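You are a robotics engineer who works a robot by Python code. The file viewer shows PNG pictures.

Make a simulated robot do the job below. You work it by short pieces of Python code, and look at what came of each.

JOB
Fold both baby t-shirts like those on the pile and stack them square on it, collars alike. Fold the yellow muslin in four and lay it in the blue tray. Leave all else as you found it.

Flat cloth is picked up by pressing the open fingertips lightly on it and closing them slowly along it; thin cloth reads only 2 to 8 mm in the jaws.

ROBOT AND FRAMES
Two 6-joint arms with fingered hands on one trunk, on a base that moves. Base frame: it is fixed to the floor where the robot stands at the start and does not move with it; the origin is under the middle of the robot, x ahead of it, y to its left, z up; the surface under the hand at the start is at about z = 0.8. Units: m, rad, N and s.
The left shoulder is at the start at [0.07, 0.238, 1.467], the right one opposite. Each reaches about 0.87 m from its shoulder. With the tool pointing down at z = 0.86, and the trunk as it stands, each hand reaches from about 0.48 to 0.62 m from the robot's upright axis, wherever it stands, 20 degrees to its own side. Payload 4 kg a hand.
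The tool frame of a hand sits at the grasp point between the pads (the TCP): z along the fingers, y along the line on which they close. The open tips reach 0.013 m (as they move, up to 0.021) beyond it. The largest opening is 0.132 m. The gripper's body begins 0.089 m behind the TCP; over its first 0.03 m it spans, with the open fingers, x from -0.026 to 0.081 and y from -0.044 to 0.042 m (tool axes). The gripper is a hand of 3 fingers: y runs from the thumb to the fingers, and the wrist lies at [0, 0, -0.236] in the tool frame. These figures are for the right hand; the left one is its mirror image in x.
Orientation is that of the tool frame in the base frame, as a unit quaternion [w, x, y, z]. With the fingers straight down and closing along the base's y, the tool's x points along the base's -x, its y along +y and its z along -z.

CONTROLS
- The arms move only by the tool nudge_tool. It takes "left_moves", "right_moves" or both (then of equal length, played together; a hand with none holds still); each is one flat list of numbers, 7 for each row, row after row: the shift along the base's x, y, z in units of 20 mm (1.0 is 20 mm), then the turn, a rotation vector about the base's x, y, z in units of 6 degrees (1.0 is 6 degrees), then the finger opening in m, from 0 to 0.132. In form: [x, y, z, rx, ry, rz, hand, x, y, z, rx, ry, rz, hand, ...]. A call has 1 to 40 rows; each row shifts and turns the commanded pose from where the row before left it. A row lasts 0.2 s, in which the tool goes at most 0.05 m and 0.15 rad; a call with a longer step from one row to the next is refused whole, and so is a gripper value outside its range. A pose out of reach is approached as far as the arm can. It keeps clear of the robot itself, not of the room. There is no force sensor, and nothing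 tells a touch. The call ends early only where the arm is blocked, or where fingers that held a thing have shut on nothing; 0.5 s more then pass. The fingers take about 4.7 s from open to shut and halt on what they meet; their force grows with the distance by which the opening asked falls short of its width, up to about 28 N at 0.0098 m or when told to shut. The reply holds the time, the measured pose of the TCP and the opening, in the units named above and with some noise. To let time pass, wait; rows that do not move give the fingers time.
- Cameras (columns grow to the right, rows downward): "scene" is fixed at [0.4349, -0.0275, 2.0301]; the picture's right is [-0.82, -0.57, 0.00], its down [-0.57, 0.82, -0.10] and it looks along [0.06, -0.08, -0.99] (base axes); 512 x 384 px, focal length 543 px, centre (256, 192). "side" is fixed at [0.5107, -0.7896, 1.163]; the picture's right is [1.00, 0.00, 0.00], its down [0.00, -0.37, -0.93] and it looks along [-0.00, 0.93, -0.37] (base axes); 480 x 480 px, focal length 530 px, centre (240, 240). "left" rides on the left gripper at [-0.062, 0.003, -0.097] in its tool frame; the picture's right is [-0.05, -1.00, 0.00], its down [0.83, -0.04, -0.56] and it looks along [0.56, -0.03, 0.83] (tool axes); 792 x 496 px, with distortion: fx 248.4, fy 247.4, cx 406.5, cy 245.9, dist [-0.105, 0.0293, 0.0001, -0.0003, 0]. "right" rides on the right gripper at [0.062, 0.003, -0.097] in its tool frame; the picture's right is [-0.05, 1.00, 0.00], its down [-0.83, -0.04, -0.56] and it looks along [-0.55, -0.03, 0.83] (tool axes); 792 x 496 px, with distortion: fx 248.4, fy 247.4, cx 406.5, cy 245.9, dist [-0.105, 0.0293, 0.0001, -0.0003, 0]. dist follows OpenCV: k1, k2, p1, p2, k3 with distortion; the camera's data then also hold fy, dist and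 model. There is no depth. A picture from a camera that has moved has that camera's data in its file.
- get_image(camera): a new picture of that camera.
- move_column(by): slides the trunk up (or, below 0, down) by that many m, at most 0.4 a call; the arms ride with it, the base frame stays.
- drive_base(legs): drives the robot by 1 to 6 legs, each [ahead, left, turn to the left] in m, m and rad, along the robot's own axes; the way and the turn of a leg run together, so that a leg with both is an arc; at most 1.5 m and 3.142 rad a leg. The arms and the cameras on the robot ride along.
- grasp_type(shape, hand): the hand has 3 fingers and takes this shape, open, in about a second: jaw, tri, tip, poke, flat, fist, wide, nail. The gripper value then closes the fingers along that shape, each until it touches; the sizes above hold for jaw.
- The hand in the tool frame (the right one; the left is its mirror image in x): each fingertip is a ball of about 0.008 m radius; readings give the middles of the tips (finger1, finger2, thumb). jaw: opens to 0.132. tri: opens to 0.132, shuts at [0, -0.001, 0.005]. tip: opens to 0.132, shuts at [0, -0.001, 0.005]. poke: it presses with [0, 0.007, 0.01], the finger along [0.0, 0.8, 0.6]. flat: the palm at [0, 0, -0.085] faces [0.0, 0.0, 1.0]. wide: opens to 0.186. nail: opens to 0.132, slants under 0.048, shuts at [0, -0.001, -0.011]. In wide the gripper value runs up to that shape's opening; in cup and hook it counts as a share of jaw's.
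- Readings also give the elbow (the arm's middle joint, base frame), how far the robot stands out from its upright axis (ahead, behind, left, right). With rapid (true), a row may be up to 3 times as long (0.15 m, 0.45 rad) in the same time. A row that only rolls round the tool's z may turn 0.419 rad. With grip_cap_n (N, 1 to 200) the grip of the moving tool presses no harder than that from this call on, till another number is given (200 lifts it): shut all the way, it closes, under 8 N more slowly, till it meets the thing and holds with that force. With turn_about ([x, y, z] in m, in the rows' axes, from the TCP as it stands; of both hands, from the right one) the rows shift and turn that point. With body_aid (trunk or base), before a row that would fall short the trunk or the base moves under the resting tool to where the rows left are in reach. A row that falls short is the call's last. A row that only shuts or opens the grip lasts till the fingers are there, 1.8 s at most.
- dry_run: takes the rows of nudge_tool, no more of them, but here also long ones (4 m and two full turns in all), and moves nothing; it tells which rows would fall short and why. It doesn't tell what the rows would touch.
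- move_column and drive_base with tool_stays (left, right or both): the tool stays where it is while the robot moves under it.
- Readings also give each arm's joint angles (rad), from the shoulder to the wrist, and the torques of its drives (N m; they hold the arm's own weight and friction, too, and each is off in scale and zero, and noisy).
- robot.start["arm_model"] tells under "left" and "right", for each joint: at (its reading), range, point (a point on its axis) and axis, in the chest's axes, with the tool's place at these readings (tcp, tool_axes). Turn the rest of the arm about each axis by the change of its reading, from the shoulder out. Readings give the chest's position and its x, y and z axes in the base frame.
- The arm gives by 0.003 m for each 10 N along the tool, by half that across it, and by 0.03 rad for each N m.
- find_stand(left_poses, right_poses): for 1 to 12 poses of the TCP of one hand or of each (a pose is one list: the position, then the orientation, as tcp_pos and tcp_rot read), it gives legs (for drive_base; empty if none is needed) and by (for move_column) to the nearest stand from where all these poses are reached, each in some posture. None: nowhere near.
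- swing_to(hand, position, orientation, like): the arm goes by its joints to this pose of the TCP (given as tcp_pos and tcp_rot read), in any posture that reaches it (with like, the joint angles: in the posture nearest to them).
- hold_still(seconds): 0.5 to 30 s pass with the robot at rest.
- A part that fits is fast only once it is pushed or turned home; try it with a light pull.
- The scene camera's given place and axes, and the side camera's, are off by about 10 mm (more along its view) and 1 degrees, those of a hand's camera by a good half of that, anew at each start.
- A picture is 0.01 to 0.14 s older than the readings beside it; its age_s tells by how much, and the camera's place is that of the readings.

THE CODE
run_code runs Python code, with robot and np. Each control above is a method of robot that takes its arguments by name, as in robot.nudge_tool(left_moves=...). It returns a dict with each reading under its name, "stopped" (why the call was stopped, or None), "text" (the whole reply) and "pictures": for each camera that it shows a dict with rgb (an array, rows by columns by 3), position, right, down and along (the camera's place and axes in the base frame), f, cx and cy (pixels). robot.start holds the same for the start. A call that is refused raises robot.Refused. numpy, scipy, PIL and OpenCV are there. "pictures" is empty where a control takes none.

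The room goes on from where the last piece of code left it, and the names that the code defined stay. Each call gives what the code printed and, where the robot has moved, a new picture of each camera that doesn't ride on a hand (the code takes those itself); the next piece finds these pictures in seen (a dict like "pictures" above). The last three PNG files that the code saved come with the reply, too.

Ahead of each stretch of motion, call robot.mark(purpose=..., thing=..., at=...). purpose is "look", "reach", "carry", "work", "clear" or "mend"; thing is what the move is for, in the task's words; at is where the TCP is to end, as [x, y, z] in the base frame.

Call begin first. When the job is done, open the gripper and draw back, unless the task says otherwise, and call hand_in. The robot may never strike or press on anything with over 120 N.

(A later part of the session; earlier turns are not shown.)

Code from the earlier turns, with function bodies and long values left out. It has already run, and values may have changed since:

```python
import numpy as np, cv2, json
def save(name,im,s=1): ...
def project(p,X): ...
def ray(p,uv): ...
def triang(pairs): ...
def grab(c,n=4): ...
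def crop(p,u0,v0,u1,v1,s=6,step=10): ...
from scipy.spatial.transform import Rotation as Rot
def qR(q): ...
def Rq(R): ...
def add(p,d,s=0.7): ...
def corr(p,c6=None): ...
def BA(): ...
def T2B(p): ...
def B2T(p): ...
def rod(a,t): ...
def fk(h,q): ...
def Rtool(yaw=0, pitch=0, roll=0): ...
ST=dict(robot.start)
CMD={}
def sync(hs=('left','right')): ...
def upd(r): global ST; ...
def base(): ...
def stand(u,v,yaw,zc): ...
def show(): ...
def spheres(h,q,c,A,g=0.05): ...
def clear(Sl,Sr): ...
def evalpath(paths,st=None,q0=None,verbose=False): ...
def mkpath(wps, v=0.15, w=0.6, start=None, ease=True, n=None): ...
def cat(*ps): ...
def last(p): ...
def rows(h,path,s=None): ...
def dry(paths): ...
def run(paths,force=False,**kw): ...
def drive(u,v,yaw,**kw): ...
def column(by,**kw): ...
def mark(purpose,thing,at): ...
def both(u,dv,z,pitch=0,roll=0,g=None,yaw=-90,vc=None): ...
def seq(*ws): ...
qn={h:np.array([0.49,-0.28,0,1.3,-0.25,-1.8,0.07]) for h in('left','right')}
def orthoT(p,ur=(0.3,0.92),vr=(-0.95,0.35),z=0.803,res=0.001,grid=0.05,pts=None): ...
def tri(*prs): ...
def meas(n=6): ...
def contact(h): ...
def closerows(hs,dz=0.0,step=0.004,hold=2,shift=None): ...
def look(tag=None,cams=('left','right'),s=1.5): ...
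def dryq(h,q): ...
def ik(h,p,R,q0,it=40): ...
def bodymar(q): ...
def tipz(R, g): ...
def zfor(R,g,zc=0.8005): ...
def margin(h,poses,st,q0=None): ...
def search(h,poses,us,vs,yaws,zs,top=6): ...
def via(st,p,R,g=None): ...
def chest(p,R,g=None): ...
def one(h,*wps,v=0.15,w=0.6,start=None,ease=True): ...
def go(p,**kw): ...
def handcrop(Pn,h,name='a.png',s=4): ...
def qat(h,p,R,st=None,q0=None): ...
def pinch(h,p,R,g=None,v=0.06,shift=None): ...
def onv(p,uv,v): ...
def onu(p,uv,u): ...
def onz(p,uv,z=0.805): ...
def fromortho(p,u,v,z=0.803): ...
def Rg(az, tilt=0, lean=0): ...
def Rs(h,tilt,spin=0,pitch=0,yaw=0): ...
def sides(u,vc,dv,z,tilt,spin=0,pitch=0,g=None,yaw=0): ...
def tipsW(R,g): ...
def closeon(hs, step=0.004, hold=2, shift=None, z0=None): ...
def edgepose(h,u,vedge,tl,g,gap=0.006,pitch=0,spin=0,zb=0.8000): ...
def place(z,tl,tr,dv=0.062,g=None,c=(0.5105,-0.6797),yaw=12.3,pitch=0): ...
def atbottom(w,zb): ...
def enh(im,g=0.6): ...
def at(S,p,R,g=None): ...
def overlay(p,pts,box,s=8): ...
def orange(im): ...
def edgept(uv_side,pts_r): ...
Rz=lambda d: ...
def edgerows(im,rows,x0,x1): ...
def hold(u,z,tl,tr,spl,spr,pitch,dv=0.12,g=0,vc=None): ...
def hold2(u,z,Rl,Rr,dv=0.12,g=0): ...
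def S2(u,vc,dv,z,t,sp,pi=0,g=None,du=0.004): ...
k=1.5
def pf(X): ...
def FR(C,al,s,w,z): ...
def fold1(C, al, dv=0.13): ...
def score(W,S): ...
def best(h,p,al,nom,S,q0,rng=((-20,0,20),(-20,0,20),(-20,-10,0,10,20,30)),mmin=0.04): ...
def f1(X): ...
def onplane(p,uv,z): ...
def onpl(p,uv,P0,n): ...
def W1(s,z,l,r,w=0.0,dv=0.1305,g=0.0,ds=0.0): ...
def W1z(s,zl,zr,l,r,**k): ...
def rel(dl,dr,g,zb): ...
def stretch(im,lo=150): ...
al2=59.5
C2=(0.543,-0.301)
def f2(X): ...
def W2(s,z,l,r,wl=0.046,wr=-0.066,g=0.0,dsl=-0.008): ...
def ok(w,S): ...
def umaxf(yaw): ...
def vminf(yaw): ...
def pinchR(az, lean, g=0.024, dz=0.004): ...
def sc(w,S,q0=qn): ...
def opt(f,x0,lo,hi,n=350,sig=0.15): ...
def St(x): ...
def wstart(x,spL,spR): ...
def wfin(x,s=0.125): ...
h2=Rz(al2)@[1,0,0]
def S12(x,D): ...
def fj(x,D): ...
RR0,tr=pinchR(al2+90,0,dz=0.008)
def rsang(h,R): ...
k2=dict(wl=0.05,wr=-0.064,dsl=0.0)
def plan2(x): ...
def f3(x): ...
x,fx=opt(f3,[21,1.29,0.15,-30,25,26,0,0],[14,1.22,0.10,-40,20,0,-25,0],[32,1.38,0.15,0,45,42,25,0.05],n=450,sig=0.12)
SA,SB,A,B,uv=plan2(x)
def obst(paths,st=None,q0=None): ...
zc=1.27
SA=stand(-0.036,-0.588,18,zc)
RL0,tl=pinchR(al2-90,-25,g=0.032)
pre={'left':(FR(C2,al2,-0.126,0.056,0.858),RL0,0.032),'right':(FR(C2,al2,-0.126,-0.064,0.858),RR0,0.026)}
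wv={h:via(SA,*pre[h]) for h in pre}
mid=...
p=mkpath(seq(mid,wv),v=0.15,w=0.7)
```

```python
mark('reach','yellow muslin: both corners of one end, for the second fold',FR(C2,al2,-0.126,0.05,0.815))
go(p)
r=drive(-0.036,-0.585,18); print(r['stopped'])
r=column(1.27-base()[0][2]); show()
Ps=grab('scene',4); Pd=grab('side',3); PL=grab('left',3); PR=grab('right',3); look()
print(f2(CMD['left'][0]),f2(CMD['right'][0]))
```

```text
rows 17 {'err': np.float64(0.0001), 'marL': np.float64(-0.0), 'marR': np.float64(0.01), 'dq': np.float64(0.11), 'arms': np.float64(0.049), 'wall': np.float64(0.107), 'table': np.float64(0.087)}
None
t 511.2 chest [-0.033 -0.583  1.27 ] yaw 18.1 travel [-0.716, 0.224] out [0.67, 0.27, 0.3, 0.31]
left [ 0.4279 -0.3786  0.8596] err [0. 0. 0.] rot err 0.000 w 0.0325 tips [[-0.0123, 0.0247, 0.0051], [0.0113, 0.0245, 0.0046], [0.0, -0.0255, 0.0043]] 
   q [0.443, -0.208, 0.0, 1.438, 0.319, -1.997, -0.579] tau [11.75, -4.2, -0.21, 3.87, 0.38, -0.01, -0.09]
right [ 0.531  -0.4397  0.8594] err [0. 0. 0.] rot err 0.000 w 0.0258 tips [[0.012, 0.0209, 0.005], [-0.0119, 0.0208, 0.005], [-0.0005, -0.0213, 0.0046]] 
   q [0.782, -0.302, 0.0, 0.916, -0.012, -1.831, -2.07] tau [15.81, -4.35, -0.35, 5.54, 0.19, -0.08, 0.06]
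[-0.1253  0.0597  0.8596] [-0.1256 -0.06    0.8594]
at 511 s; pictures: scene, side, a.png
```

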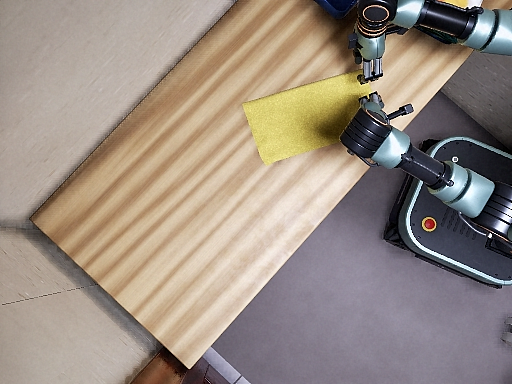

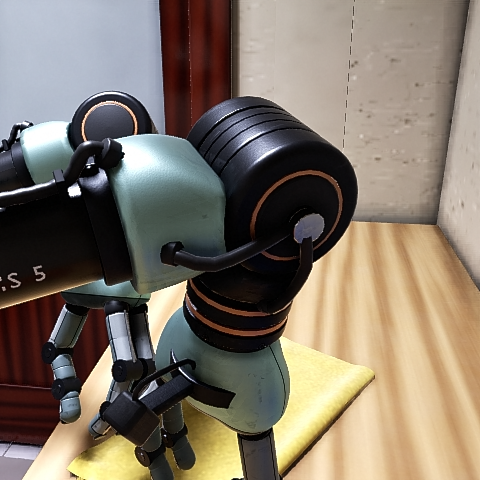

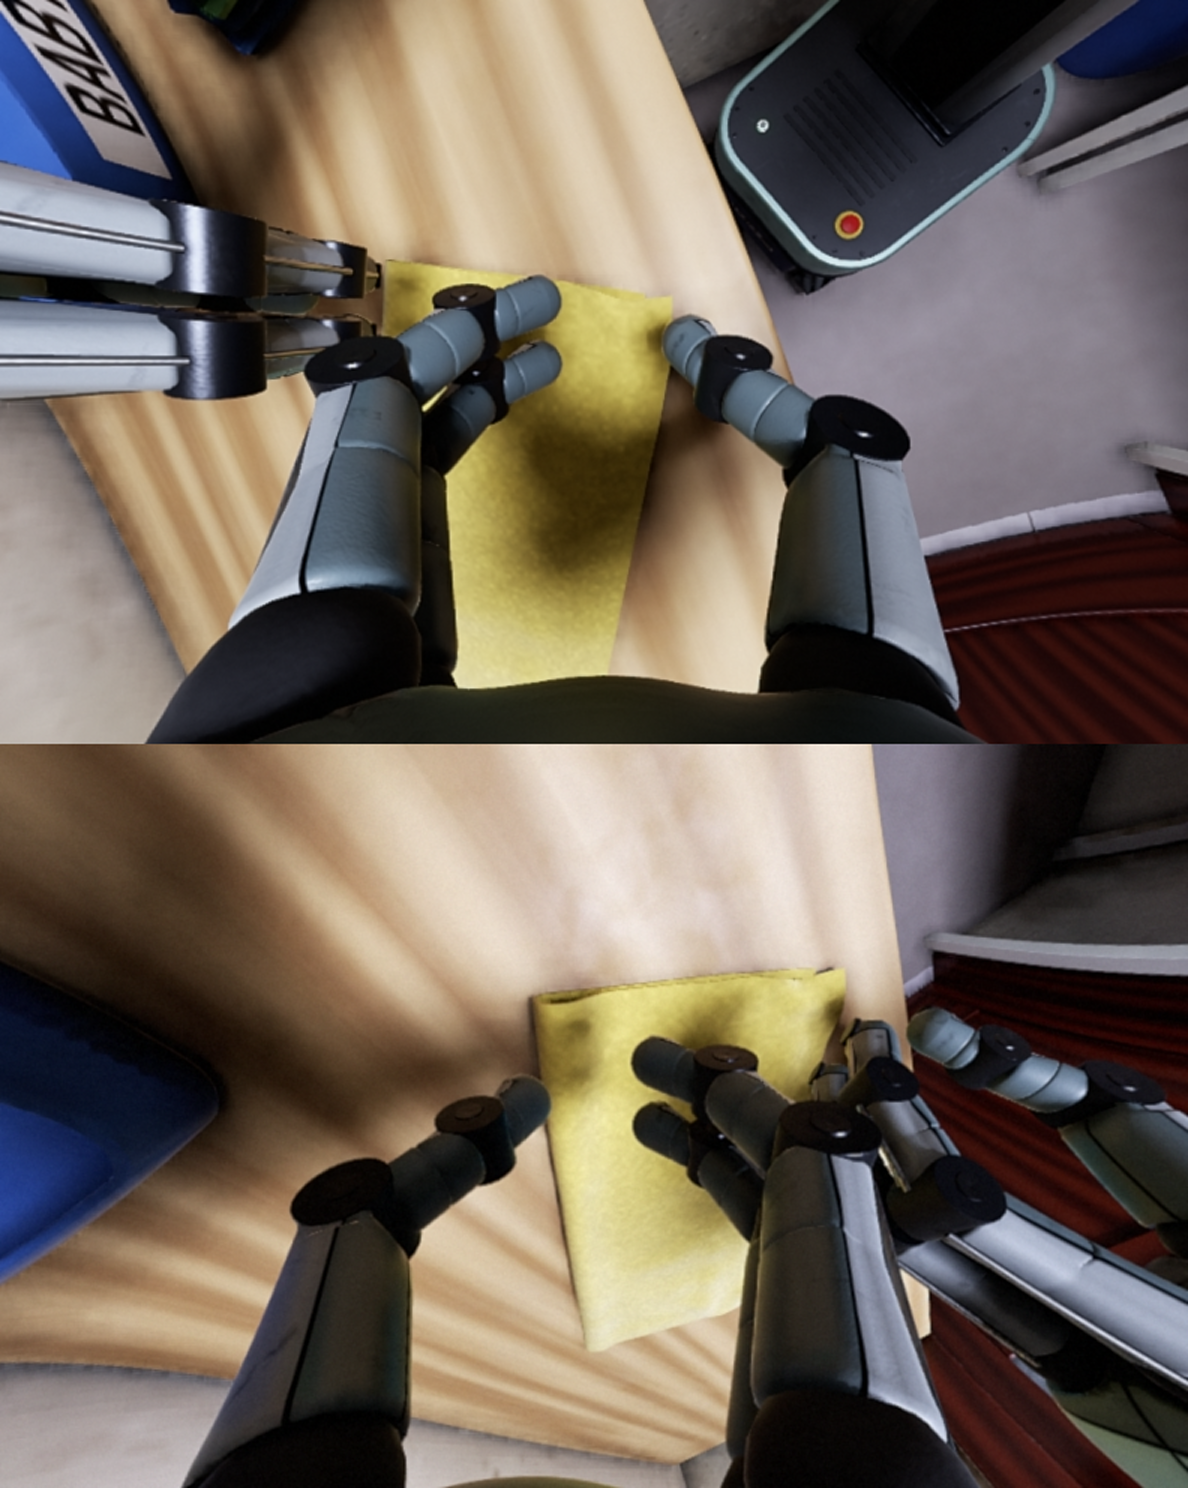

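```python
save('a.png',np.vstack([crop(PR,345,135,575,215,6,10),crop(PL,240,160,470,240,6,10)]),1)
print('upper corner',tri((PL,(672/k,297/k)),(PR,(845/k,(969-744)/k))),f2(tri((PL,(672/k,297/k)),(PR,(845/k,(969-744)/k)))[0]))
print('lower corner',f2(onz(PL,(644/k,294/k),0.802)),f2(onz(PR,(814/k,(967-744)/k),0.802)))
print('crease corner',f2(onz(PL,(386/k,261/k),0.806)),f2(onz(PR,(535/k,(997-744)/k),0.806)),f2(onz(PR,(541/k,(1060-744)/k),0.806)))
print('left edge',[f2(onz(PL,(a/k,b/k),0.804)) for a,b in[(667,400),(650,475),(610,670)]])
```

```text
upper corner (array([ 0.4059, -0.3897,  0.808 ]), array([0.0001, 0.0001])) [-0.146   0.0731  0.808 ]
lower corner [-0.146   0.0603  0.802 ] [-0.1465  0.0602  0.802 ]
crease corner [-0.1461 -0.0748  0.806 ] [-0.1474 -0.0707  0.806 ] [-0.1203 -0.0725  0.806 ]
left edge [array([-0.1001,  0.0785,  0.804 ]), array([-0.0626,  0.0769,  0.804 ]), array([0.0574, 0.0752, 0.804 ])]
at 511 s; pictures: a.png
```

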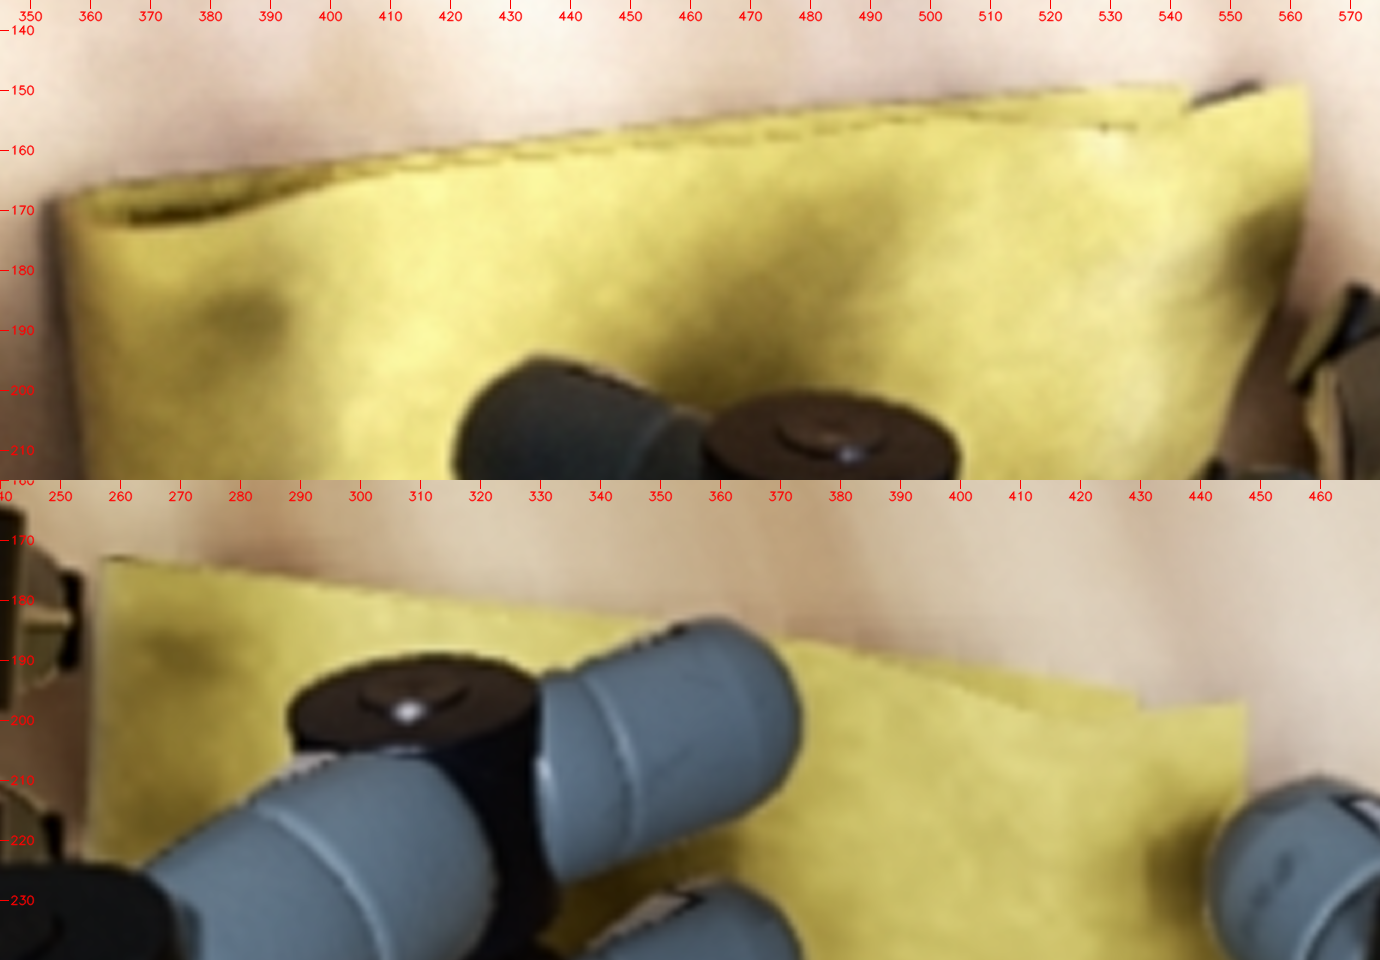

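```python
def pinchpose(az,lean,g,dz,Pthumb,zb):
    R,t=pinchR(az,lean,g=g,dz=dz); T=tipsW(R,g); p=np.array(Pthumb,float)-T[2]; p[2]=zb+0.008-T[2,2]; return (p,R,g),t
l2=Rz(al2)@[0,1,0]
for ll,lr in [(-25,0),(-29,-8),(-32,-12)]:
    gL,tl=pinchpose(al2-90,ll,0.026,0.002,FR(C2,al2,-0.130,0.067,0),0.801)
    gR,tr=pinchpose(al2+90,lr,0.021,0.006,FR(C2,al2,-0.127,-0.081,0),0.8003)
    w0={'left':gL,'right':gR}; w1={'left':(gL[0]-0.012*l2,gL[1],0.0),'right':(gR[0]+0.009*l2,gR[1],0.0)}
    p=mkpath(seq(w0,w1),v=0.06)
    print(ll,lr,tl,tr,f2(gL[0]),f2(gR[0]),{k_:float(v) for k_,v in evalpath(p)[0].items()},dry(p).split('\n')[0])
```

```text
-25 0 12.0 11.0 [-0.1264  0.0463  0.8167] [-0.127  -0.0626  0.8159] {'err': 0.0002, 'marL': -0.01, 'marR': -0.02, 'dq': 0.05, 'arms': 0.035, 'wall': 0.062, 'table': 0.06} every row is in reach
-29 -8 13.5 13.5 [-0.1256  0.0465  0.8169] [-0.1282 -0.063   0.8167] {'err': 0.0002, 'marL': -0.0, 'marR': -0.02, 'dq': 0.06, 'arms': 0.038, 'wall': 0.062, 'table': 0.057} every row is in reach
-32 -12 15.0 15.0 [-0.1249  0.0468  0.8171] [-0.1289 -0.0632  0.817 ] {'err': 0.0002, 'marL': 0.0, 'marR': -0.01, 'dq': 0.07, 'arms': 0.042, 'wall': 0.062, 'table': 0.055} every row is in reach
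at 511 s; pictures: scene, side
```

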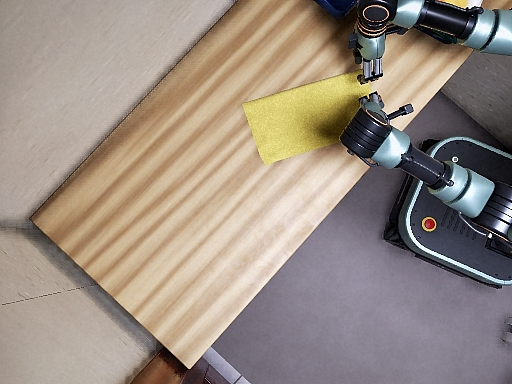

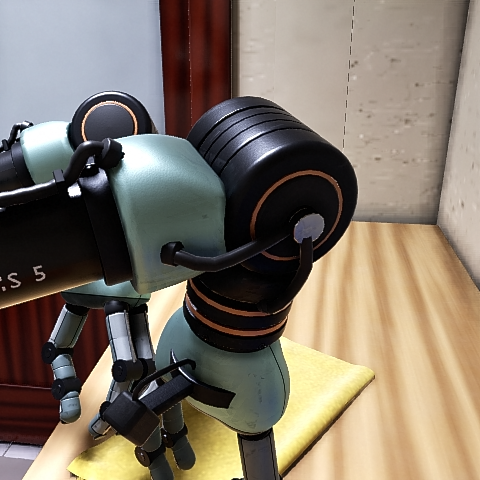

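```python
gL,tl=pinchpose(al2-90,-24,0.026,0.002,FR(C2,al2,-0.130,0.067,0),0.801)
gR,tr=pinchpose(al2+90,0,0.021,0.006,FR(C2,al2,-0.127,-0.081,0),0.8003)
w0={'left':gL,'right':gR}; wa={h:(w0[h][0]+[0,0,0.014],)+w0[h][1:] for h in w0}
go(mkpath(seq(wa,w0),v=0.05)); show()
PL=grab('left',2); PR=grab('right',2)
save('a.png',np.hstack([crop(PL,310,140,500,320,4,20),crop(PR,310,140,500,320,4,20)]),1)
```

```text
left hand would fall short: row 3, 4 (row 3: the arm would meet the robot's body; short by 0.005 m and 0.0 rad; the last pose is in reach with the trunk moved by 0.05 m; with body_aid the robot looks for a place from which the rows are in reach)
right hand would fall short: row 4 (row 4: the arm would meet the robot's body; short by 0.008 m and 0.017 rad; another posture of the arm reaches the last pose; with body_aid the robot looks for a place from which the rows are in reach)
left fingertips at the last pose, as now bent (base frame): [[0.403, -0.459, 0.82], [0.417, -0.441, 0.81], [0.369, -0.423, 0.807]]
right fingertips at the last pose, as now bent (base frame): [[0.453, -0.498, 0.814], [0.467, -0.479, 0.814], [0.494, -0.514, 0.807]]
Traceback (most recent call last):
  File "code204", line 4, in <module>
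    go(mkpath(seq(wa,w0),v=0.05)); show()
    ~~^^^^^^^^^^^^^^^^^^^^^^^^^^^
  File "code27", line 5, in go
    if not t.startswith('every'): print(t); raise RuntimeError('dry')
                                            ^^^^^^^^^^^^^^^^^^^^^^^^^
RuntimeError: dry
at 511 s; pictures: scene, side
```

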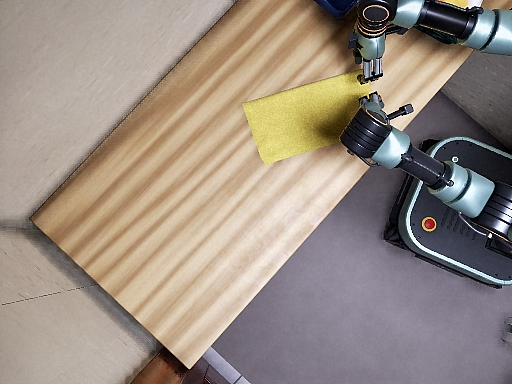

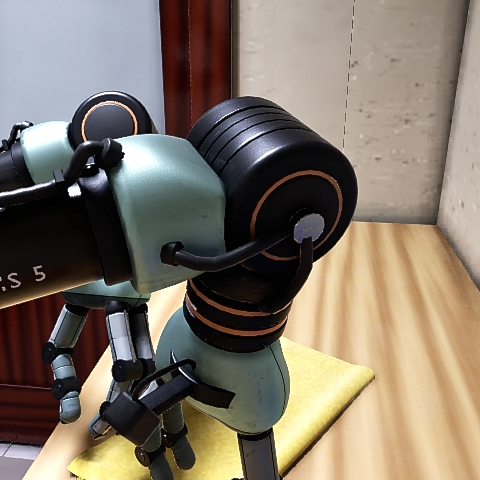

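```python
for ll,lr,wr_ in [(-24,0,-0.081),(-27,-8,-0.081),(-27,-15,-0.081),(-30,-12,-0.081),(-32,-18,-0.081)]:
    gL,tl=pinchpose(al2-90,ll,0.026,0.002,FR(C2,al2,-0.130,0.067,0),0.801)
    gR,tr=pinchpose(al2+90,lr,0.021,0.006,FR(C2,al2,-0.127,wr_,0),0.8003)
    w0={'left':gL,'right':gR}; wa={h:(w0[h][0]+[0,0,0.014],)+w0[h][1:] for h in w0}
    w1={'left':(gL[0]-0.012*l2,gL[1],0.0),'right':(gR[0]+0.009*l2,gR[1],0.0)}
    pa=mkpath(seq(wa,w0),v=0.05); pb=mkpath(seq(w1),start=last(pa))
    print(ll,lr,tl,tr,{k_:float(v) for k_,v in evalpath(pa)[0].items()},evalpath(pb)[0]['arms'],'\n  ',dry(pa).split('\n')[0][:150],'\n  ',dry(cat(pa,pb)).split('\n')[0][:150])
```

```text
-24 0 11.5 11.0 {'err': 0.0002, 'marL': -0.03, 'marR': -0.01, 'dq': 0.04, 'arms': 0.04, 'wall': 0.062, 'table': 0.061} 0.035 
   left hand would fall short: row 3, 4 (row 3: the arm would meet the robot's body; short by 0.005 m and 0.0 rad; the last pose is in reach with the tru 
   left hand would fall short: row 3, 4 (row 3: the arm would meet the robot's body; short by 0.005 m and 0.0 rad; the last pose is in reach with the tru
-27 -8 13.0 13.5 {'err': 0.0002, 'marL': -0.01, 'marR': 0.0, 'dq': 0.05, 'arms': 0.043, 'wall': 0.062, 'table': 0.059} 0.038 
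   every row is in reach 
   every row is in reach
-27 -15 13.0 16.0 {'err': 0.0002, 'marL': -0.01, 'marR': 0.0, 'dq': 0.09, 'arms': 0.045, 'wall': 0.062, 'table': 0.059} 0.04 
   every row is in reach 
   every row is in reach
-30 -12 14.0 15.0 {'err': 0.0001, 'marL': -0.0, 'marR': 0.0, 'dq': 0.07, 'arms': 0.045, 'wall': 0.062, 'table': 0.057} 0.04 
   every row is in reach 
   every row is in reach
-32 -18 15.0 17.5 {'err': 0.0002, 'marL': 0.0, 'marR': 0.0, 'dq': 0.1, 'arms': 0.047, 'wall': 0.062, 'table': 0.055} 0.045 
   every row is in reach 
   every row is in reach
at 511 s; pictures: scene, side
```

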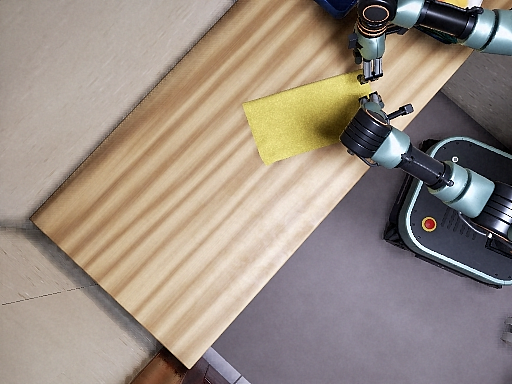

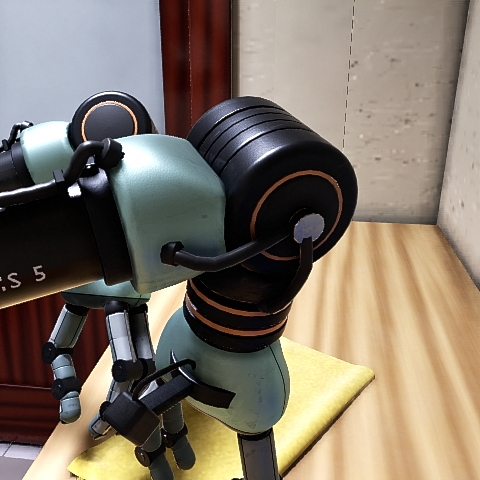

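```python
gL,tl=pinchpose(al2-90,-29,0.026,0.002,FR(C2,al2,-0.130,0.067,0),0.801)
gR,tr=pinchpose(al2+90,-9,0.021,0.006,FR(C2,al2,-0.127,-0.081,0),0.8003)
w0={'left':gL,'right':gR}; wa={h:(w0[h][0]+[0,0,0.014],)+w0[h][1:] for h in w0}
go(mkpath(seq(wa,w0),v=0.05)); show()
PL=grab('left',2); PR=grab('right',2)
save('a.png',np.hstack([crop(PL,310,140,500,320,4,20),crop(PR,310,140,500,320,4,20)]),1)
```

```text
rows 6 {'err': np.float64(0.0001), 'marL': np.float64(-0.0), 'marR': np.float64(0.0), 'dq': np.float64(0.05), 'arms': np.float64(0.043), 'wall': np.float64(0.062), 'table': np.float64(0.057)}
t 512.8 chest [-0.034 -0.584  1.271] yaw 18.1 travel [-0.716, 0.224] out [0.64, 0.27, 0.3, 0.3]
left [ 0.4382 -0.3851  0.8192] err [-0.9  0.5  2.3] rot err 0.008 w 0.0256 tips [[-0.0118, 0.0217, 0.0057], [0.012, 0.0211, 0.005], [-0.0003, -0.0214, 0.0044]] 
   q [0.489, -0.178, 0.0, 1.218, 0.387, -1.868, -0.604] tau [10.83, -2.16, -0.11, 2.74, -0.57, 0.62, -0.1]
right [ 0.5327 -0.4436  0.8189] err [ 0.5 -0.1  2.1] rot err 0.008 w 0.0221 tips [[0.0117, 0.0182, 0.0048], [-0.0112, 0.0185, 0.0041], [0.0002, -0.0189, 0.0032]] 
   q [0.641, -0.258, 0.0, 1.03, 0.079, -1.681, -2.149] tau [12.84, -3.71, -0.31, 4.75, 0.1, -0.33, 0.07]
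at 513 s; pictures: scene, side, a.png
```

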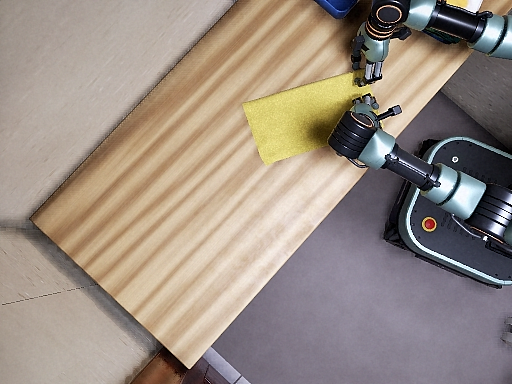

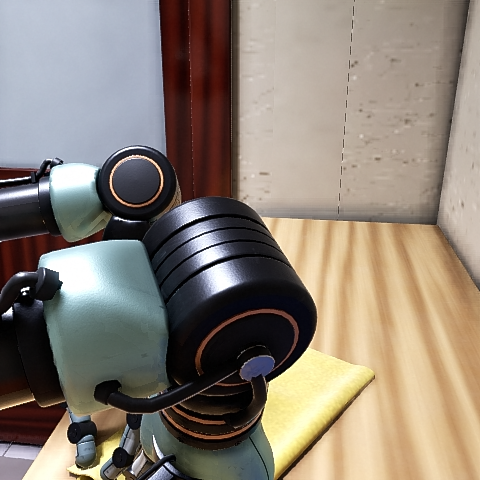

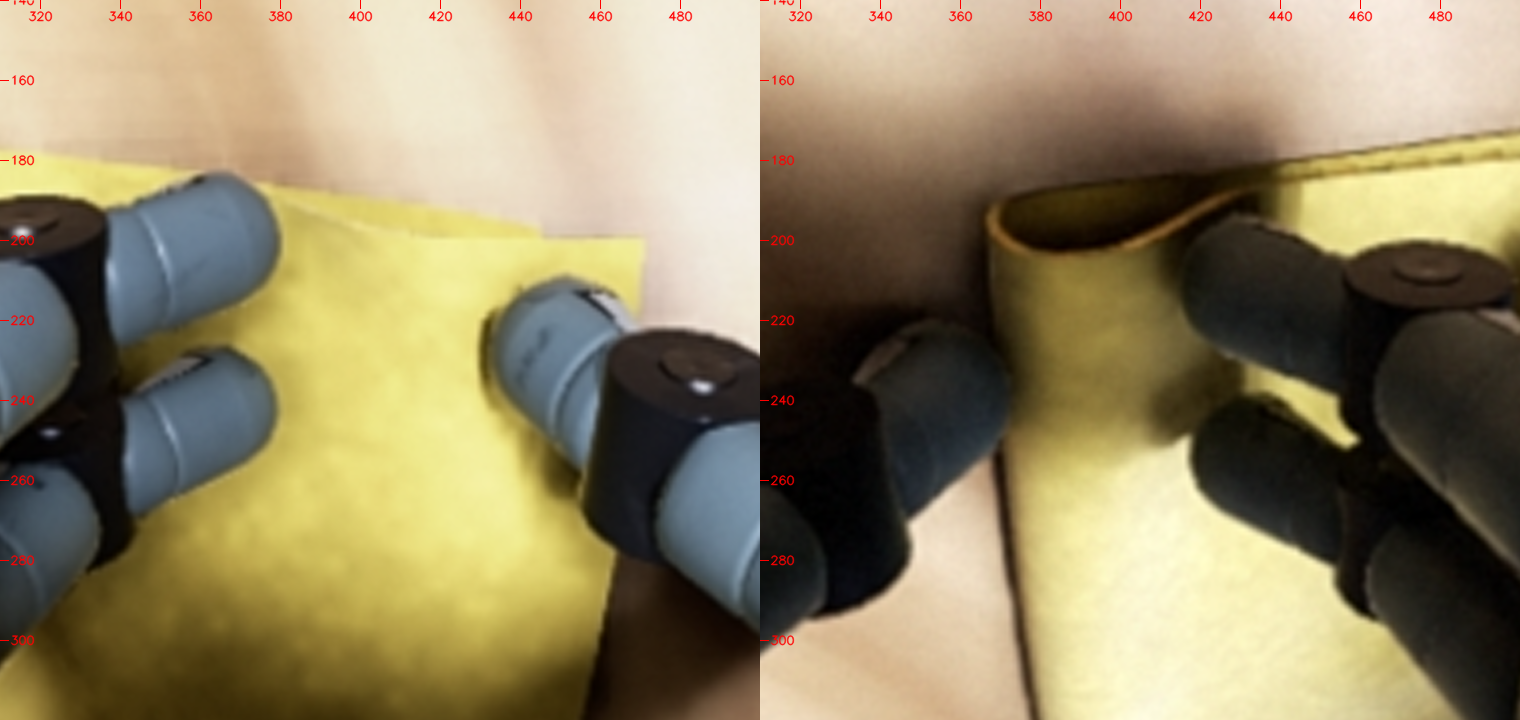

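```python
p=closeon(['left','right'],step=0.003,shift={'left':-0.011*l2+[0,0,0.0012],'right':0.008*l2+[0,0,0.001]})
go(p); show()
PL=grab('left',2); PR=grab('right',2)
save('a.png',np.hstack([crop(PL,310,140,500,320,4,20),crop(PR,310,140,500,320,4,20)]),1); save('b.png',PR['rgb'],1.5)
```

```text
rows 11 {'err': np.float64(0.0002), 'marL': np.float64(0.03), 'marR': np.float64(-0.01), 'dq': np.float64(0.01), 'arms': np.float64(0.041), 'wall': np.float64(0.061), 'table': np.float64(0.057)}
t 515.6 chest [-0.033 -0.583  1.27 ] yaw 18.1 travel [-0.716, 0.224] out [0.64, 0.27, 0.3, 0.3]
left [ 0.4486 -0.3904  0.818 ] err [ 0.   0.8 -0.6] rot err 0.005 w 0.0019 tips [[-0.0117, 0.0021, 0.0021], [0.0124, 0.0067, 0.004], [0.0, -0.0025, 0.0004]] 
   q [0.515, -0.19, 0.0, 1.175, 0.375, -1.841, -0.604] tau [11.98, -4.46, -0.18, 3.6, 0.41, -0.04, 0.02]
right [ 0.5284 -0.4411  0.8155] err [ 3.1 -1.6  0.2] rot err 0.005 w 0.0027 tips [[0.0117, 0.0072, 0.0038], [-0.0132, 0.0037, 0.0024], [0.0006, -0.0064, 0.0016]] 
   q [0.627, -0.264, 0.0, 1.042, 0.077, -1.681, -2.147] tau [14.77, -4.23, -0.41, 5.49, 0.2, -0.02, 0.08]
at 516 s; pictures: scene, side, a.png, b.png
```

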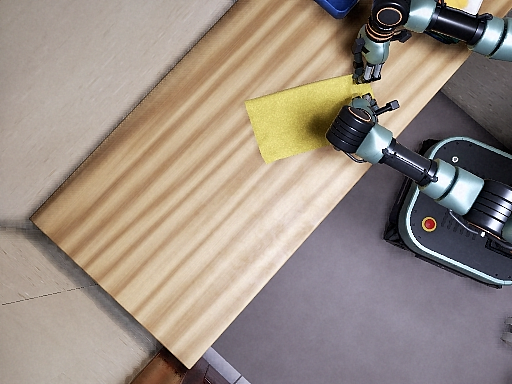

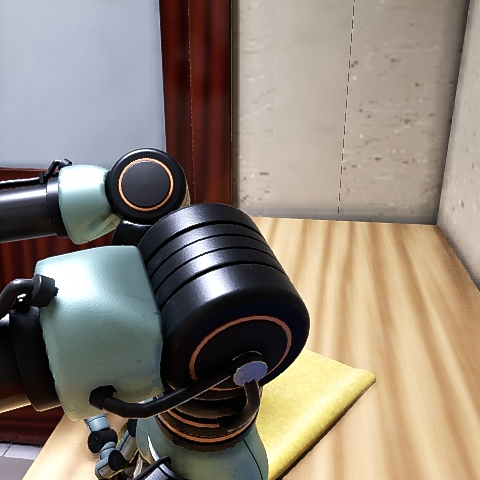

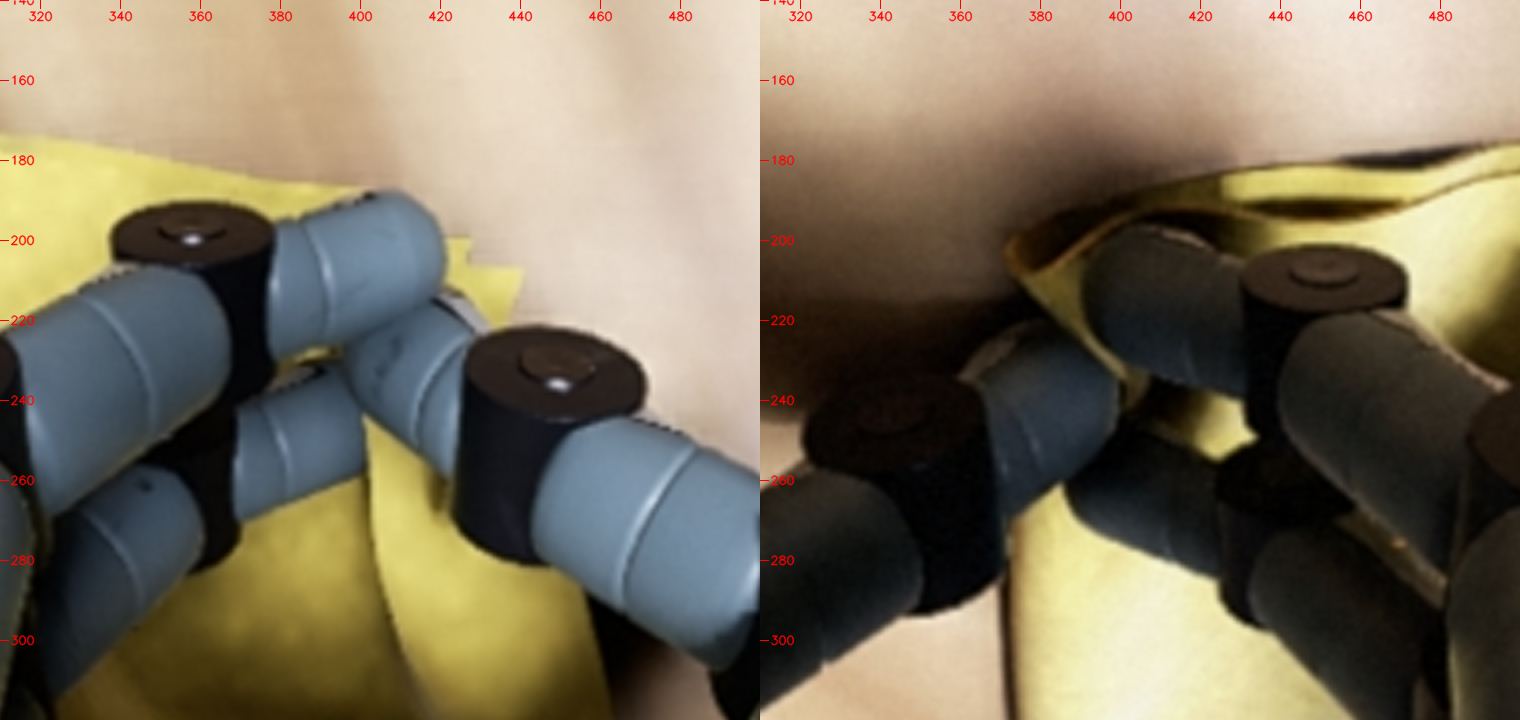

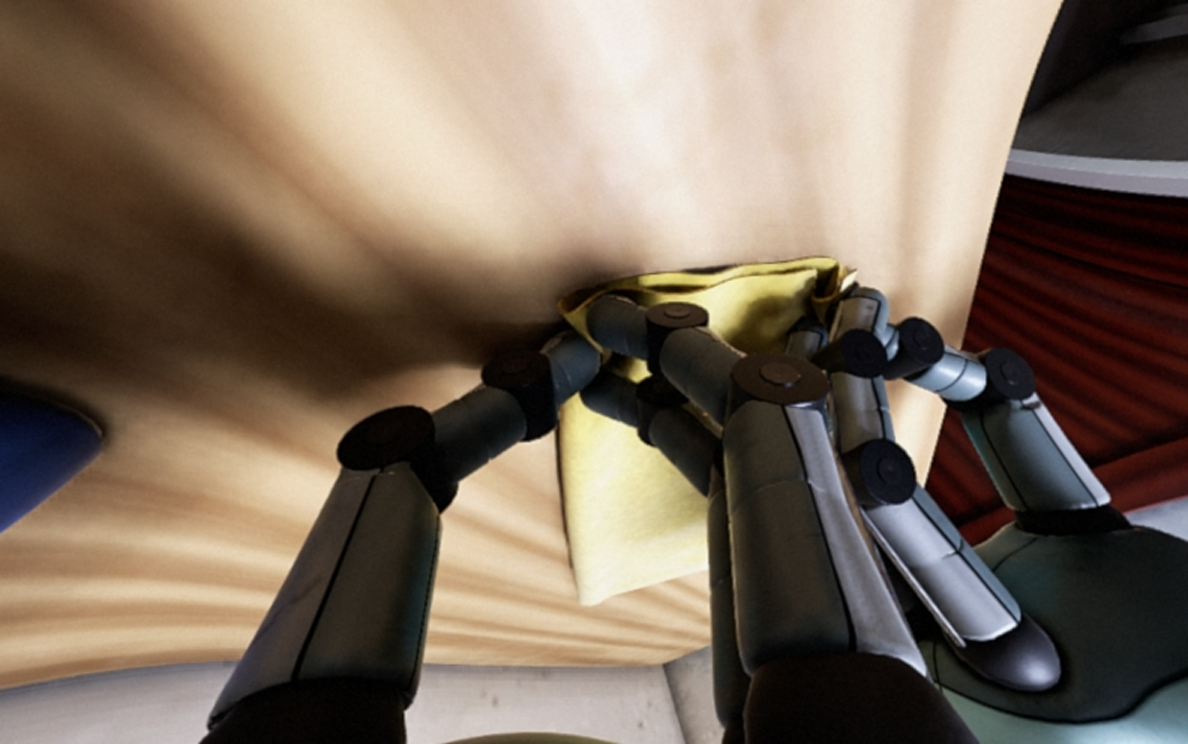

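```python
PRc=PR
print(f2(CMD['left'][0]),f2(CMD['right'][0]),rsang('left',CMD['left'][1]),rsang('right',CMD['right'][1]))
k2=dict(wl=0.037,wr=-0.054,dsl=0.0)
A1=W2(-0.123,0.842,(27,10,-27),(21,10,12),**k2)
p=mkpath(seq(A1),v=0.05,w=0.5); print(evalpath(p)[0])
mark('work','yellow muslin: second fold',FR(C2,al2,0.10,0.037,0.83))
go(p); show()
PL=grab('left',2); PR=grab('right',2)
save('a.png',np.hstack([crop(PL,310,120,500,320,4,20),crop(PR,350,120,600,320,4,20)]),1); save('b.png',crop(PRc,490,150,600,240,9,10),1)
```

```text
[-0.1256  0.0355  0.8186] [-0.1283 -0.055   0.8153] [ 13.5  -0.  -29. ] [14.  0.  9.]
{'err': np.float64(0.0002), 'marL': np.float64(0.02), 'marR': np.float64(0.0), 'dq': np.float64(0.1), 'arms': np.float64(0.043), 'wall': np.float64(0.062), 'table': np.float64(0.062)}
rows 4 {'err': np.float64(0.0002), 'marL': np.float64(0.02), 'marR': np.float64(0.0), 'dq': np.float64(0.1), 'arms': np.float64(0.043), 'wall': np.float64(0.062), 'table': np.float64(0.062)}
t 516.9 chest [-0.033 -0.583  1.27 ] yaw 18.1 travel [-0.716, 0.224] out [0.65, 0.27, 0.3, 0.3]
left [ 0.4485 -0.3877  0.8409] err [-0.2  0.5 -1.1] rot err 0.008 w 0.0 tips [[-0.0121, 0.0023, 0.0034], [0.0121, 0.0062, 0.0054], [0.0, -0.0025, 0.0004]] 
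   q [0.354, -0.148, 0.0, 1.457, 0.524, -1.759, -0.396] tau [11.6, -3.02, -0.29, 4.09, 0.76, 0.02, -0.06]
right [ 0.5305 -0.436   0.8415] err [ 3.4 -1.6 -0.5] rot err 0.006 w 0.0011 tips [[0.0121, 0.0081, 0.0057], [-0.012, 0.0013, 0.0019], [0.0, -0.0049, 0.0018]] 
   q [0.675, -0.216, 0.0, 1.025, 0.253, -1.74, -1.976] tau [16.14, -3.56, -0.36, 5.83, 0.42, 0.03, 0.05]
at 517 s; pictures: scene, side, a.png, b.png
```

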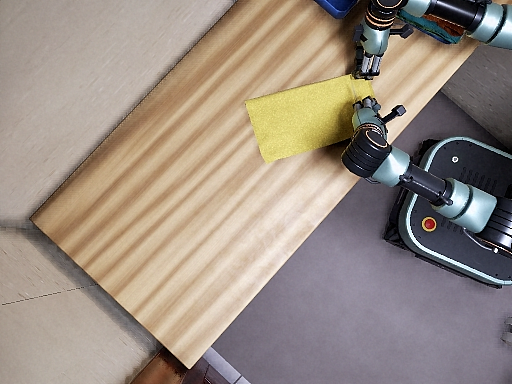

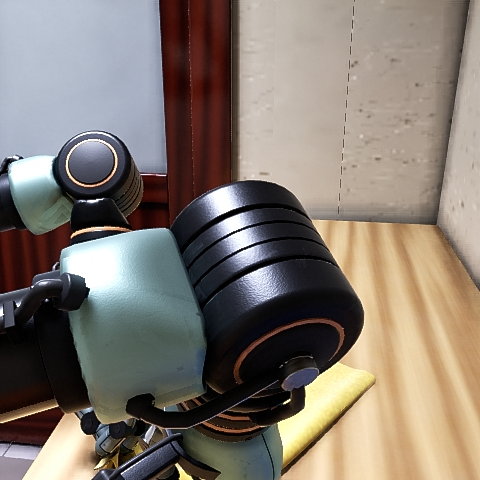

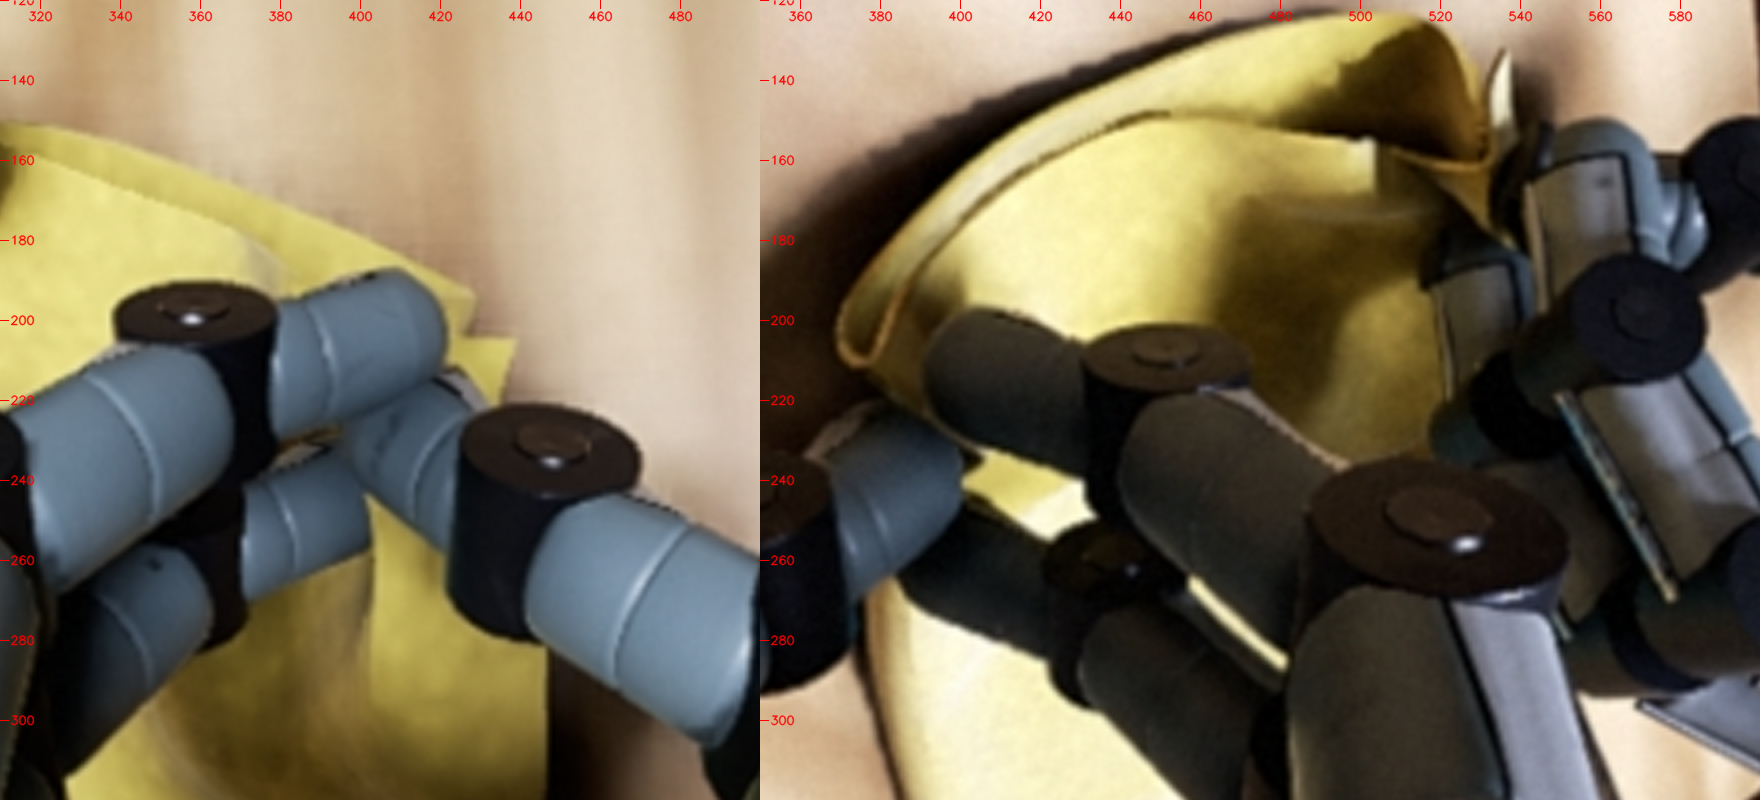

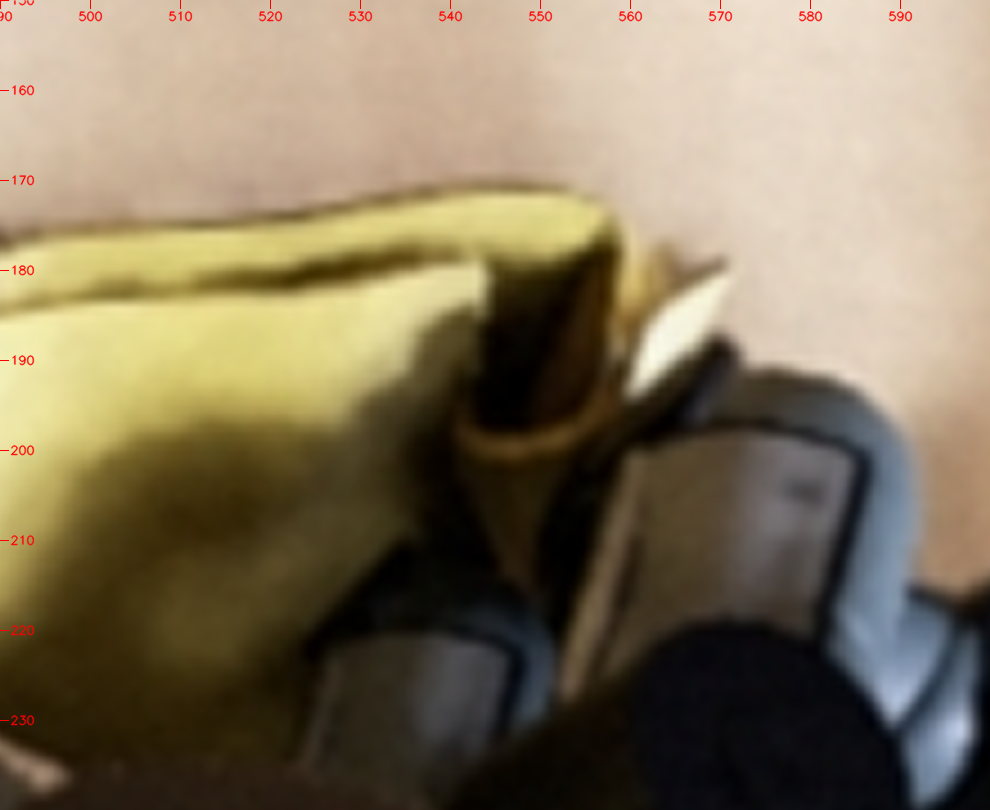

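```python
print(f2(tri((PL,(438.5,205)),(PR,(536,132)))[0]),tri((PL,(438.5,205)),(PR,(536,132)))[1])
for z in (0.802,0.815,0.825,0.835): 
    X=onz(PL,(428.5,194),z); print(z,f2(X),project(corr(PR),T2B(X)))
Pd=grab('side',4); Ps=grab('scene',4)
save('a.png',crop(Pd,60,400,180,480,9,10),1); save('b.png',enh(crop(PR,470,100,580,200,9,10),0.6),1)
```

```text
[-0.141   0.0407  0.821 ] [0.0001 0.0001]
0.802 [-0.1465  0.0278  0.802 ] [496.51257574 119.52531544]
0.815 [-0.1449  0.0315  0.815 ] [516.57728782 126.25120276]
0.825 [-0.1438  0.0343  0.825 ] [533.27904697 132.00355022]
0.835 [-0.1426  0.037   0.835 ] [551.28426727 138.338412  ]
at 517 s; pictures: a.png, b.png
```

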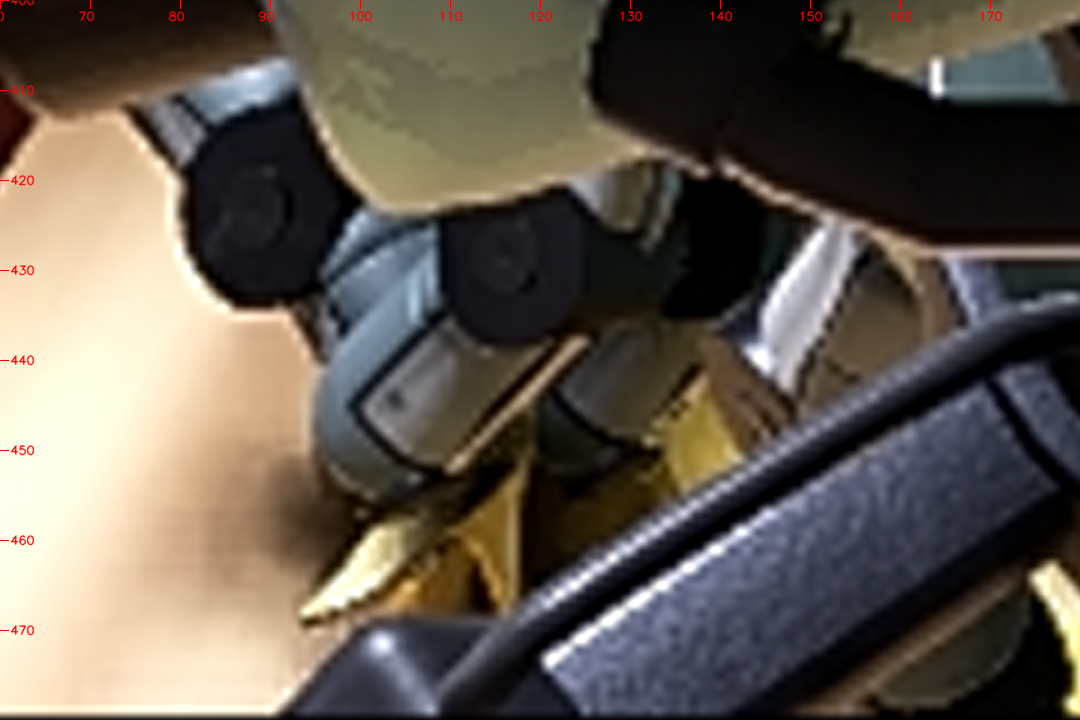

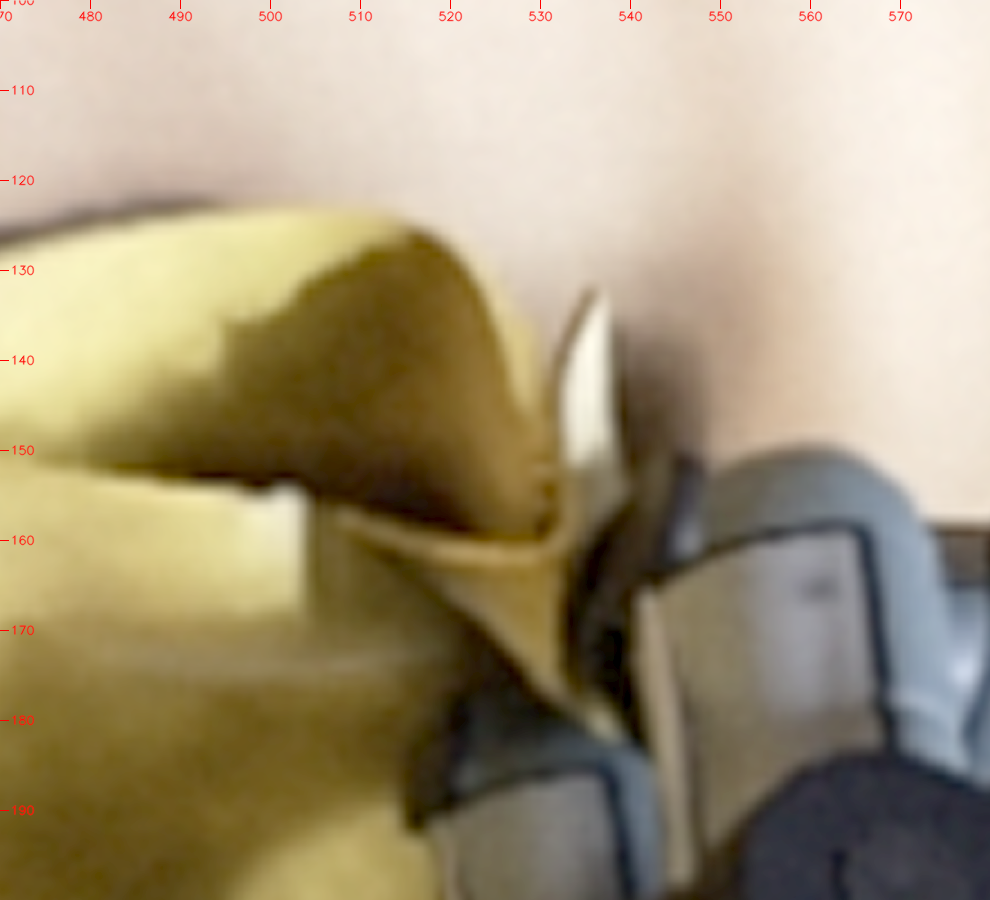

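```python
k2=dict(wl=0.039,wr=-0.056,dsl=0.0)
p=mkpath(seq(W2(-0.118,0.866,(37,38,-23),(25,38,16),**k2),W2(-0.110,0.886,(44,70,-18),(28,70,20),**k2)),v=0.06,w=0.5); print(evalpath(p)[0])
go(p); show()
PL=grab('left',2); PR=grab('right',2); Ps=grab('scene',3); look()
```

```text
{'err': np.float64(0.0002), 'marL': np.float64(-0.01), 'marR': np.float64(0.06), 'dq': np.float64(0.1), 'arms': np.float64(0.049), 'wall': np.float64(0.062), 'table': np.float64(0.079)}
rows 12 {'err': np.float64(0.0002), 'marL': np.float64(-0.01), 'marR': np.float64(0.06), 'dq': np.float64(0.1), 'arms': np.float64(0.049), 'wall': np.float64(0.062), 'table': np.float64(0.079)}
t 519.8 chest [-0.033 -0.584  1.27 ] yaw 18.1 travel [-0.716, 0.224] out [0.66, 0.27, 0.3, 0.3]
left [ 0.4535 -0.3752  0.8842] err [-0.1  0.8 -1.8] rot err 0.005 w 0.0 tips [[-0.0121, 0.0023, 0.0034], [0.0127, 0.0064, 0.0039], [0.0, -0.0025, 0.0004]] 
   q [0.171, -0.113, 0.0, 1.768, 0.621, -1.559, 0.62] tau [9.0, -2.0, -0.25, 4.72, 0.83, 0.17, 0.12]
right [ 0.5383 -0.426   0.8852] err [ 2.9 -1.8 -0.8] rot err 0.003 w 0.0008 tips [[0.0124, 0.007, 0.0047], [-0.012, 0.0013, 0.0019], [0.0, -0.0049, 0.0018]] 
   q [0.707, -0.161, 0.0, 1.059, 0.476, -1.775, -0.958] tau [16.43, -3.21, -0.35, 6.41, 0.46, 0.15, 0.13]
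at 520 s; pictures: scene, side, a.png
```

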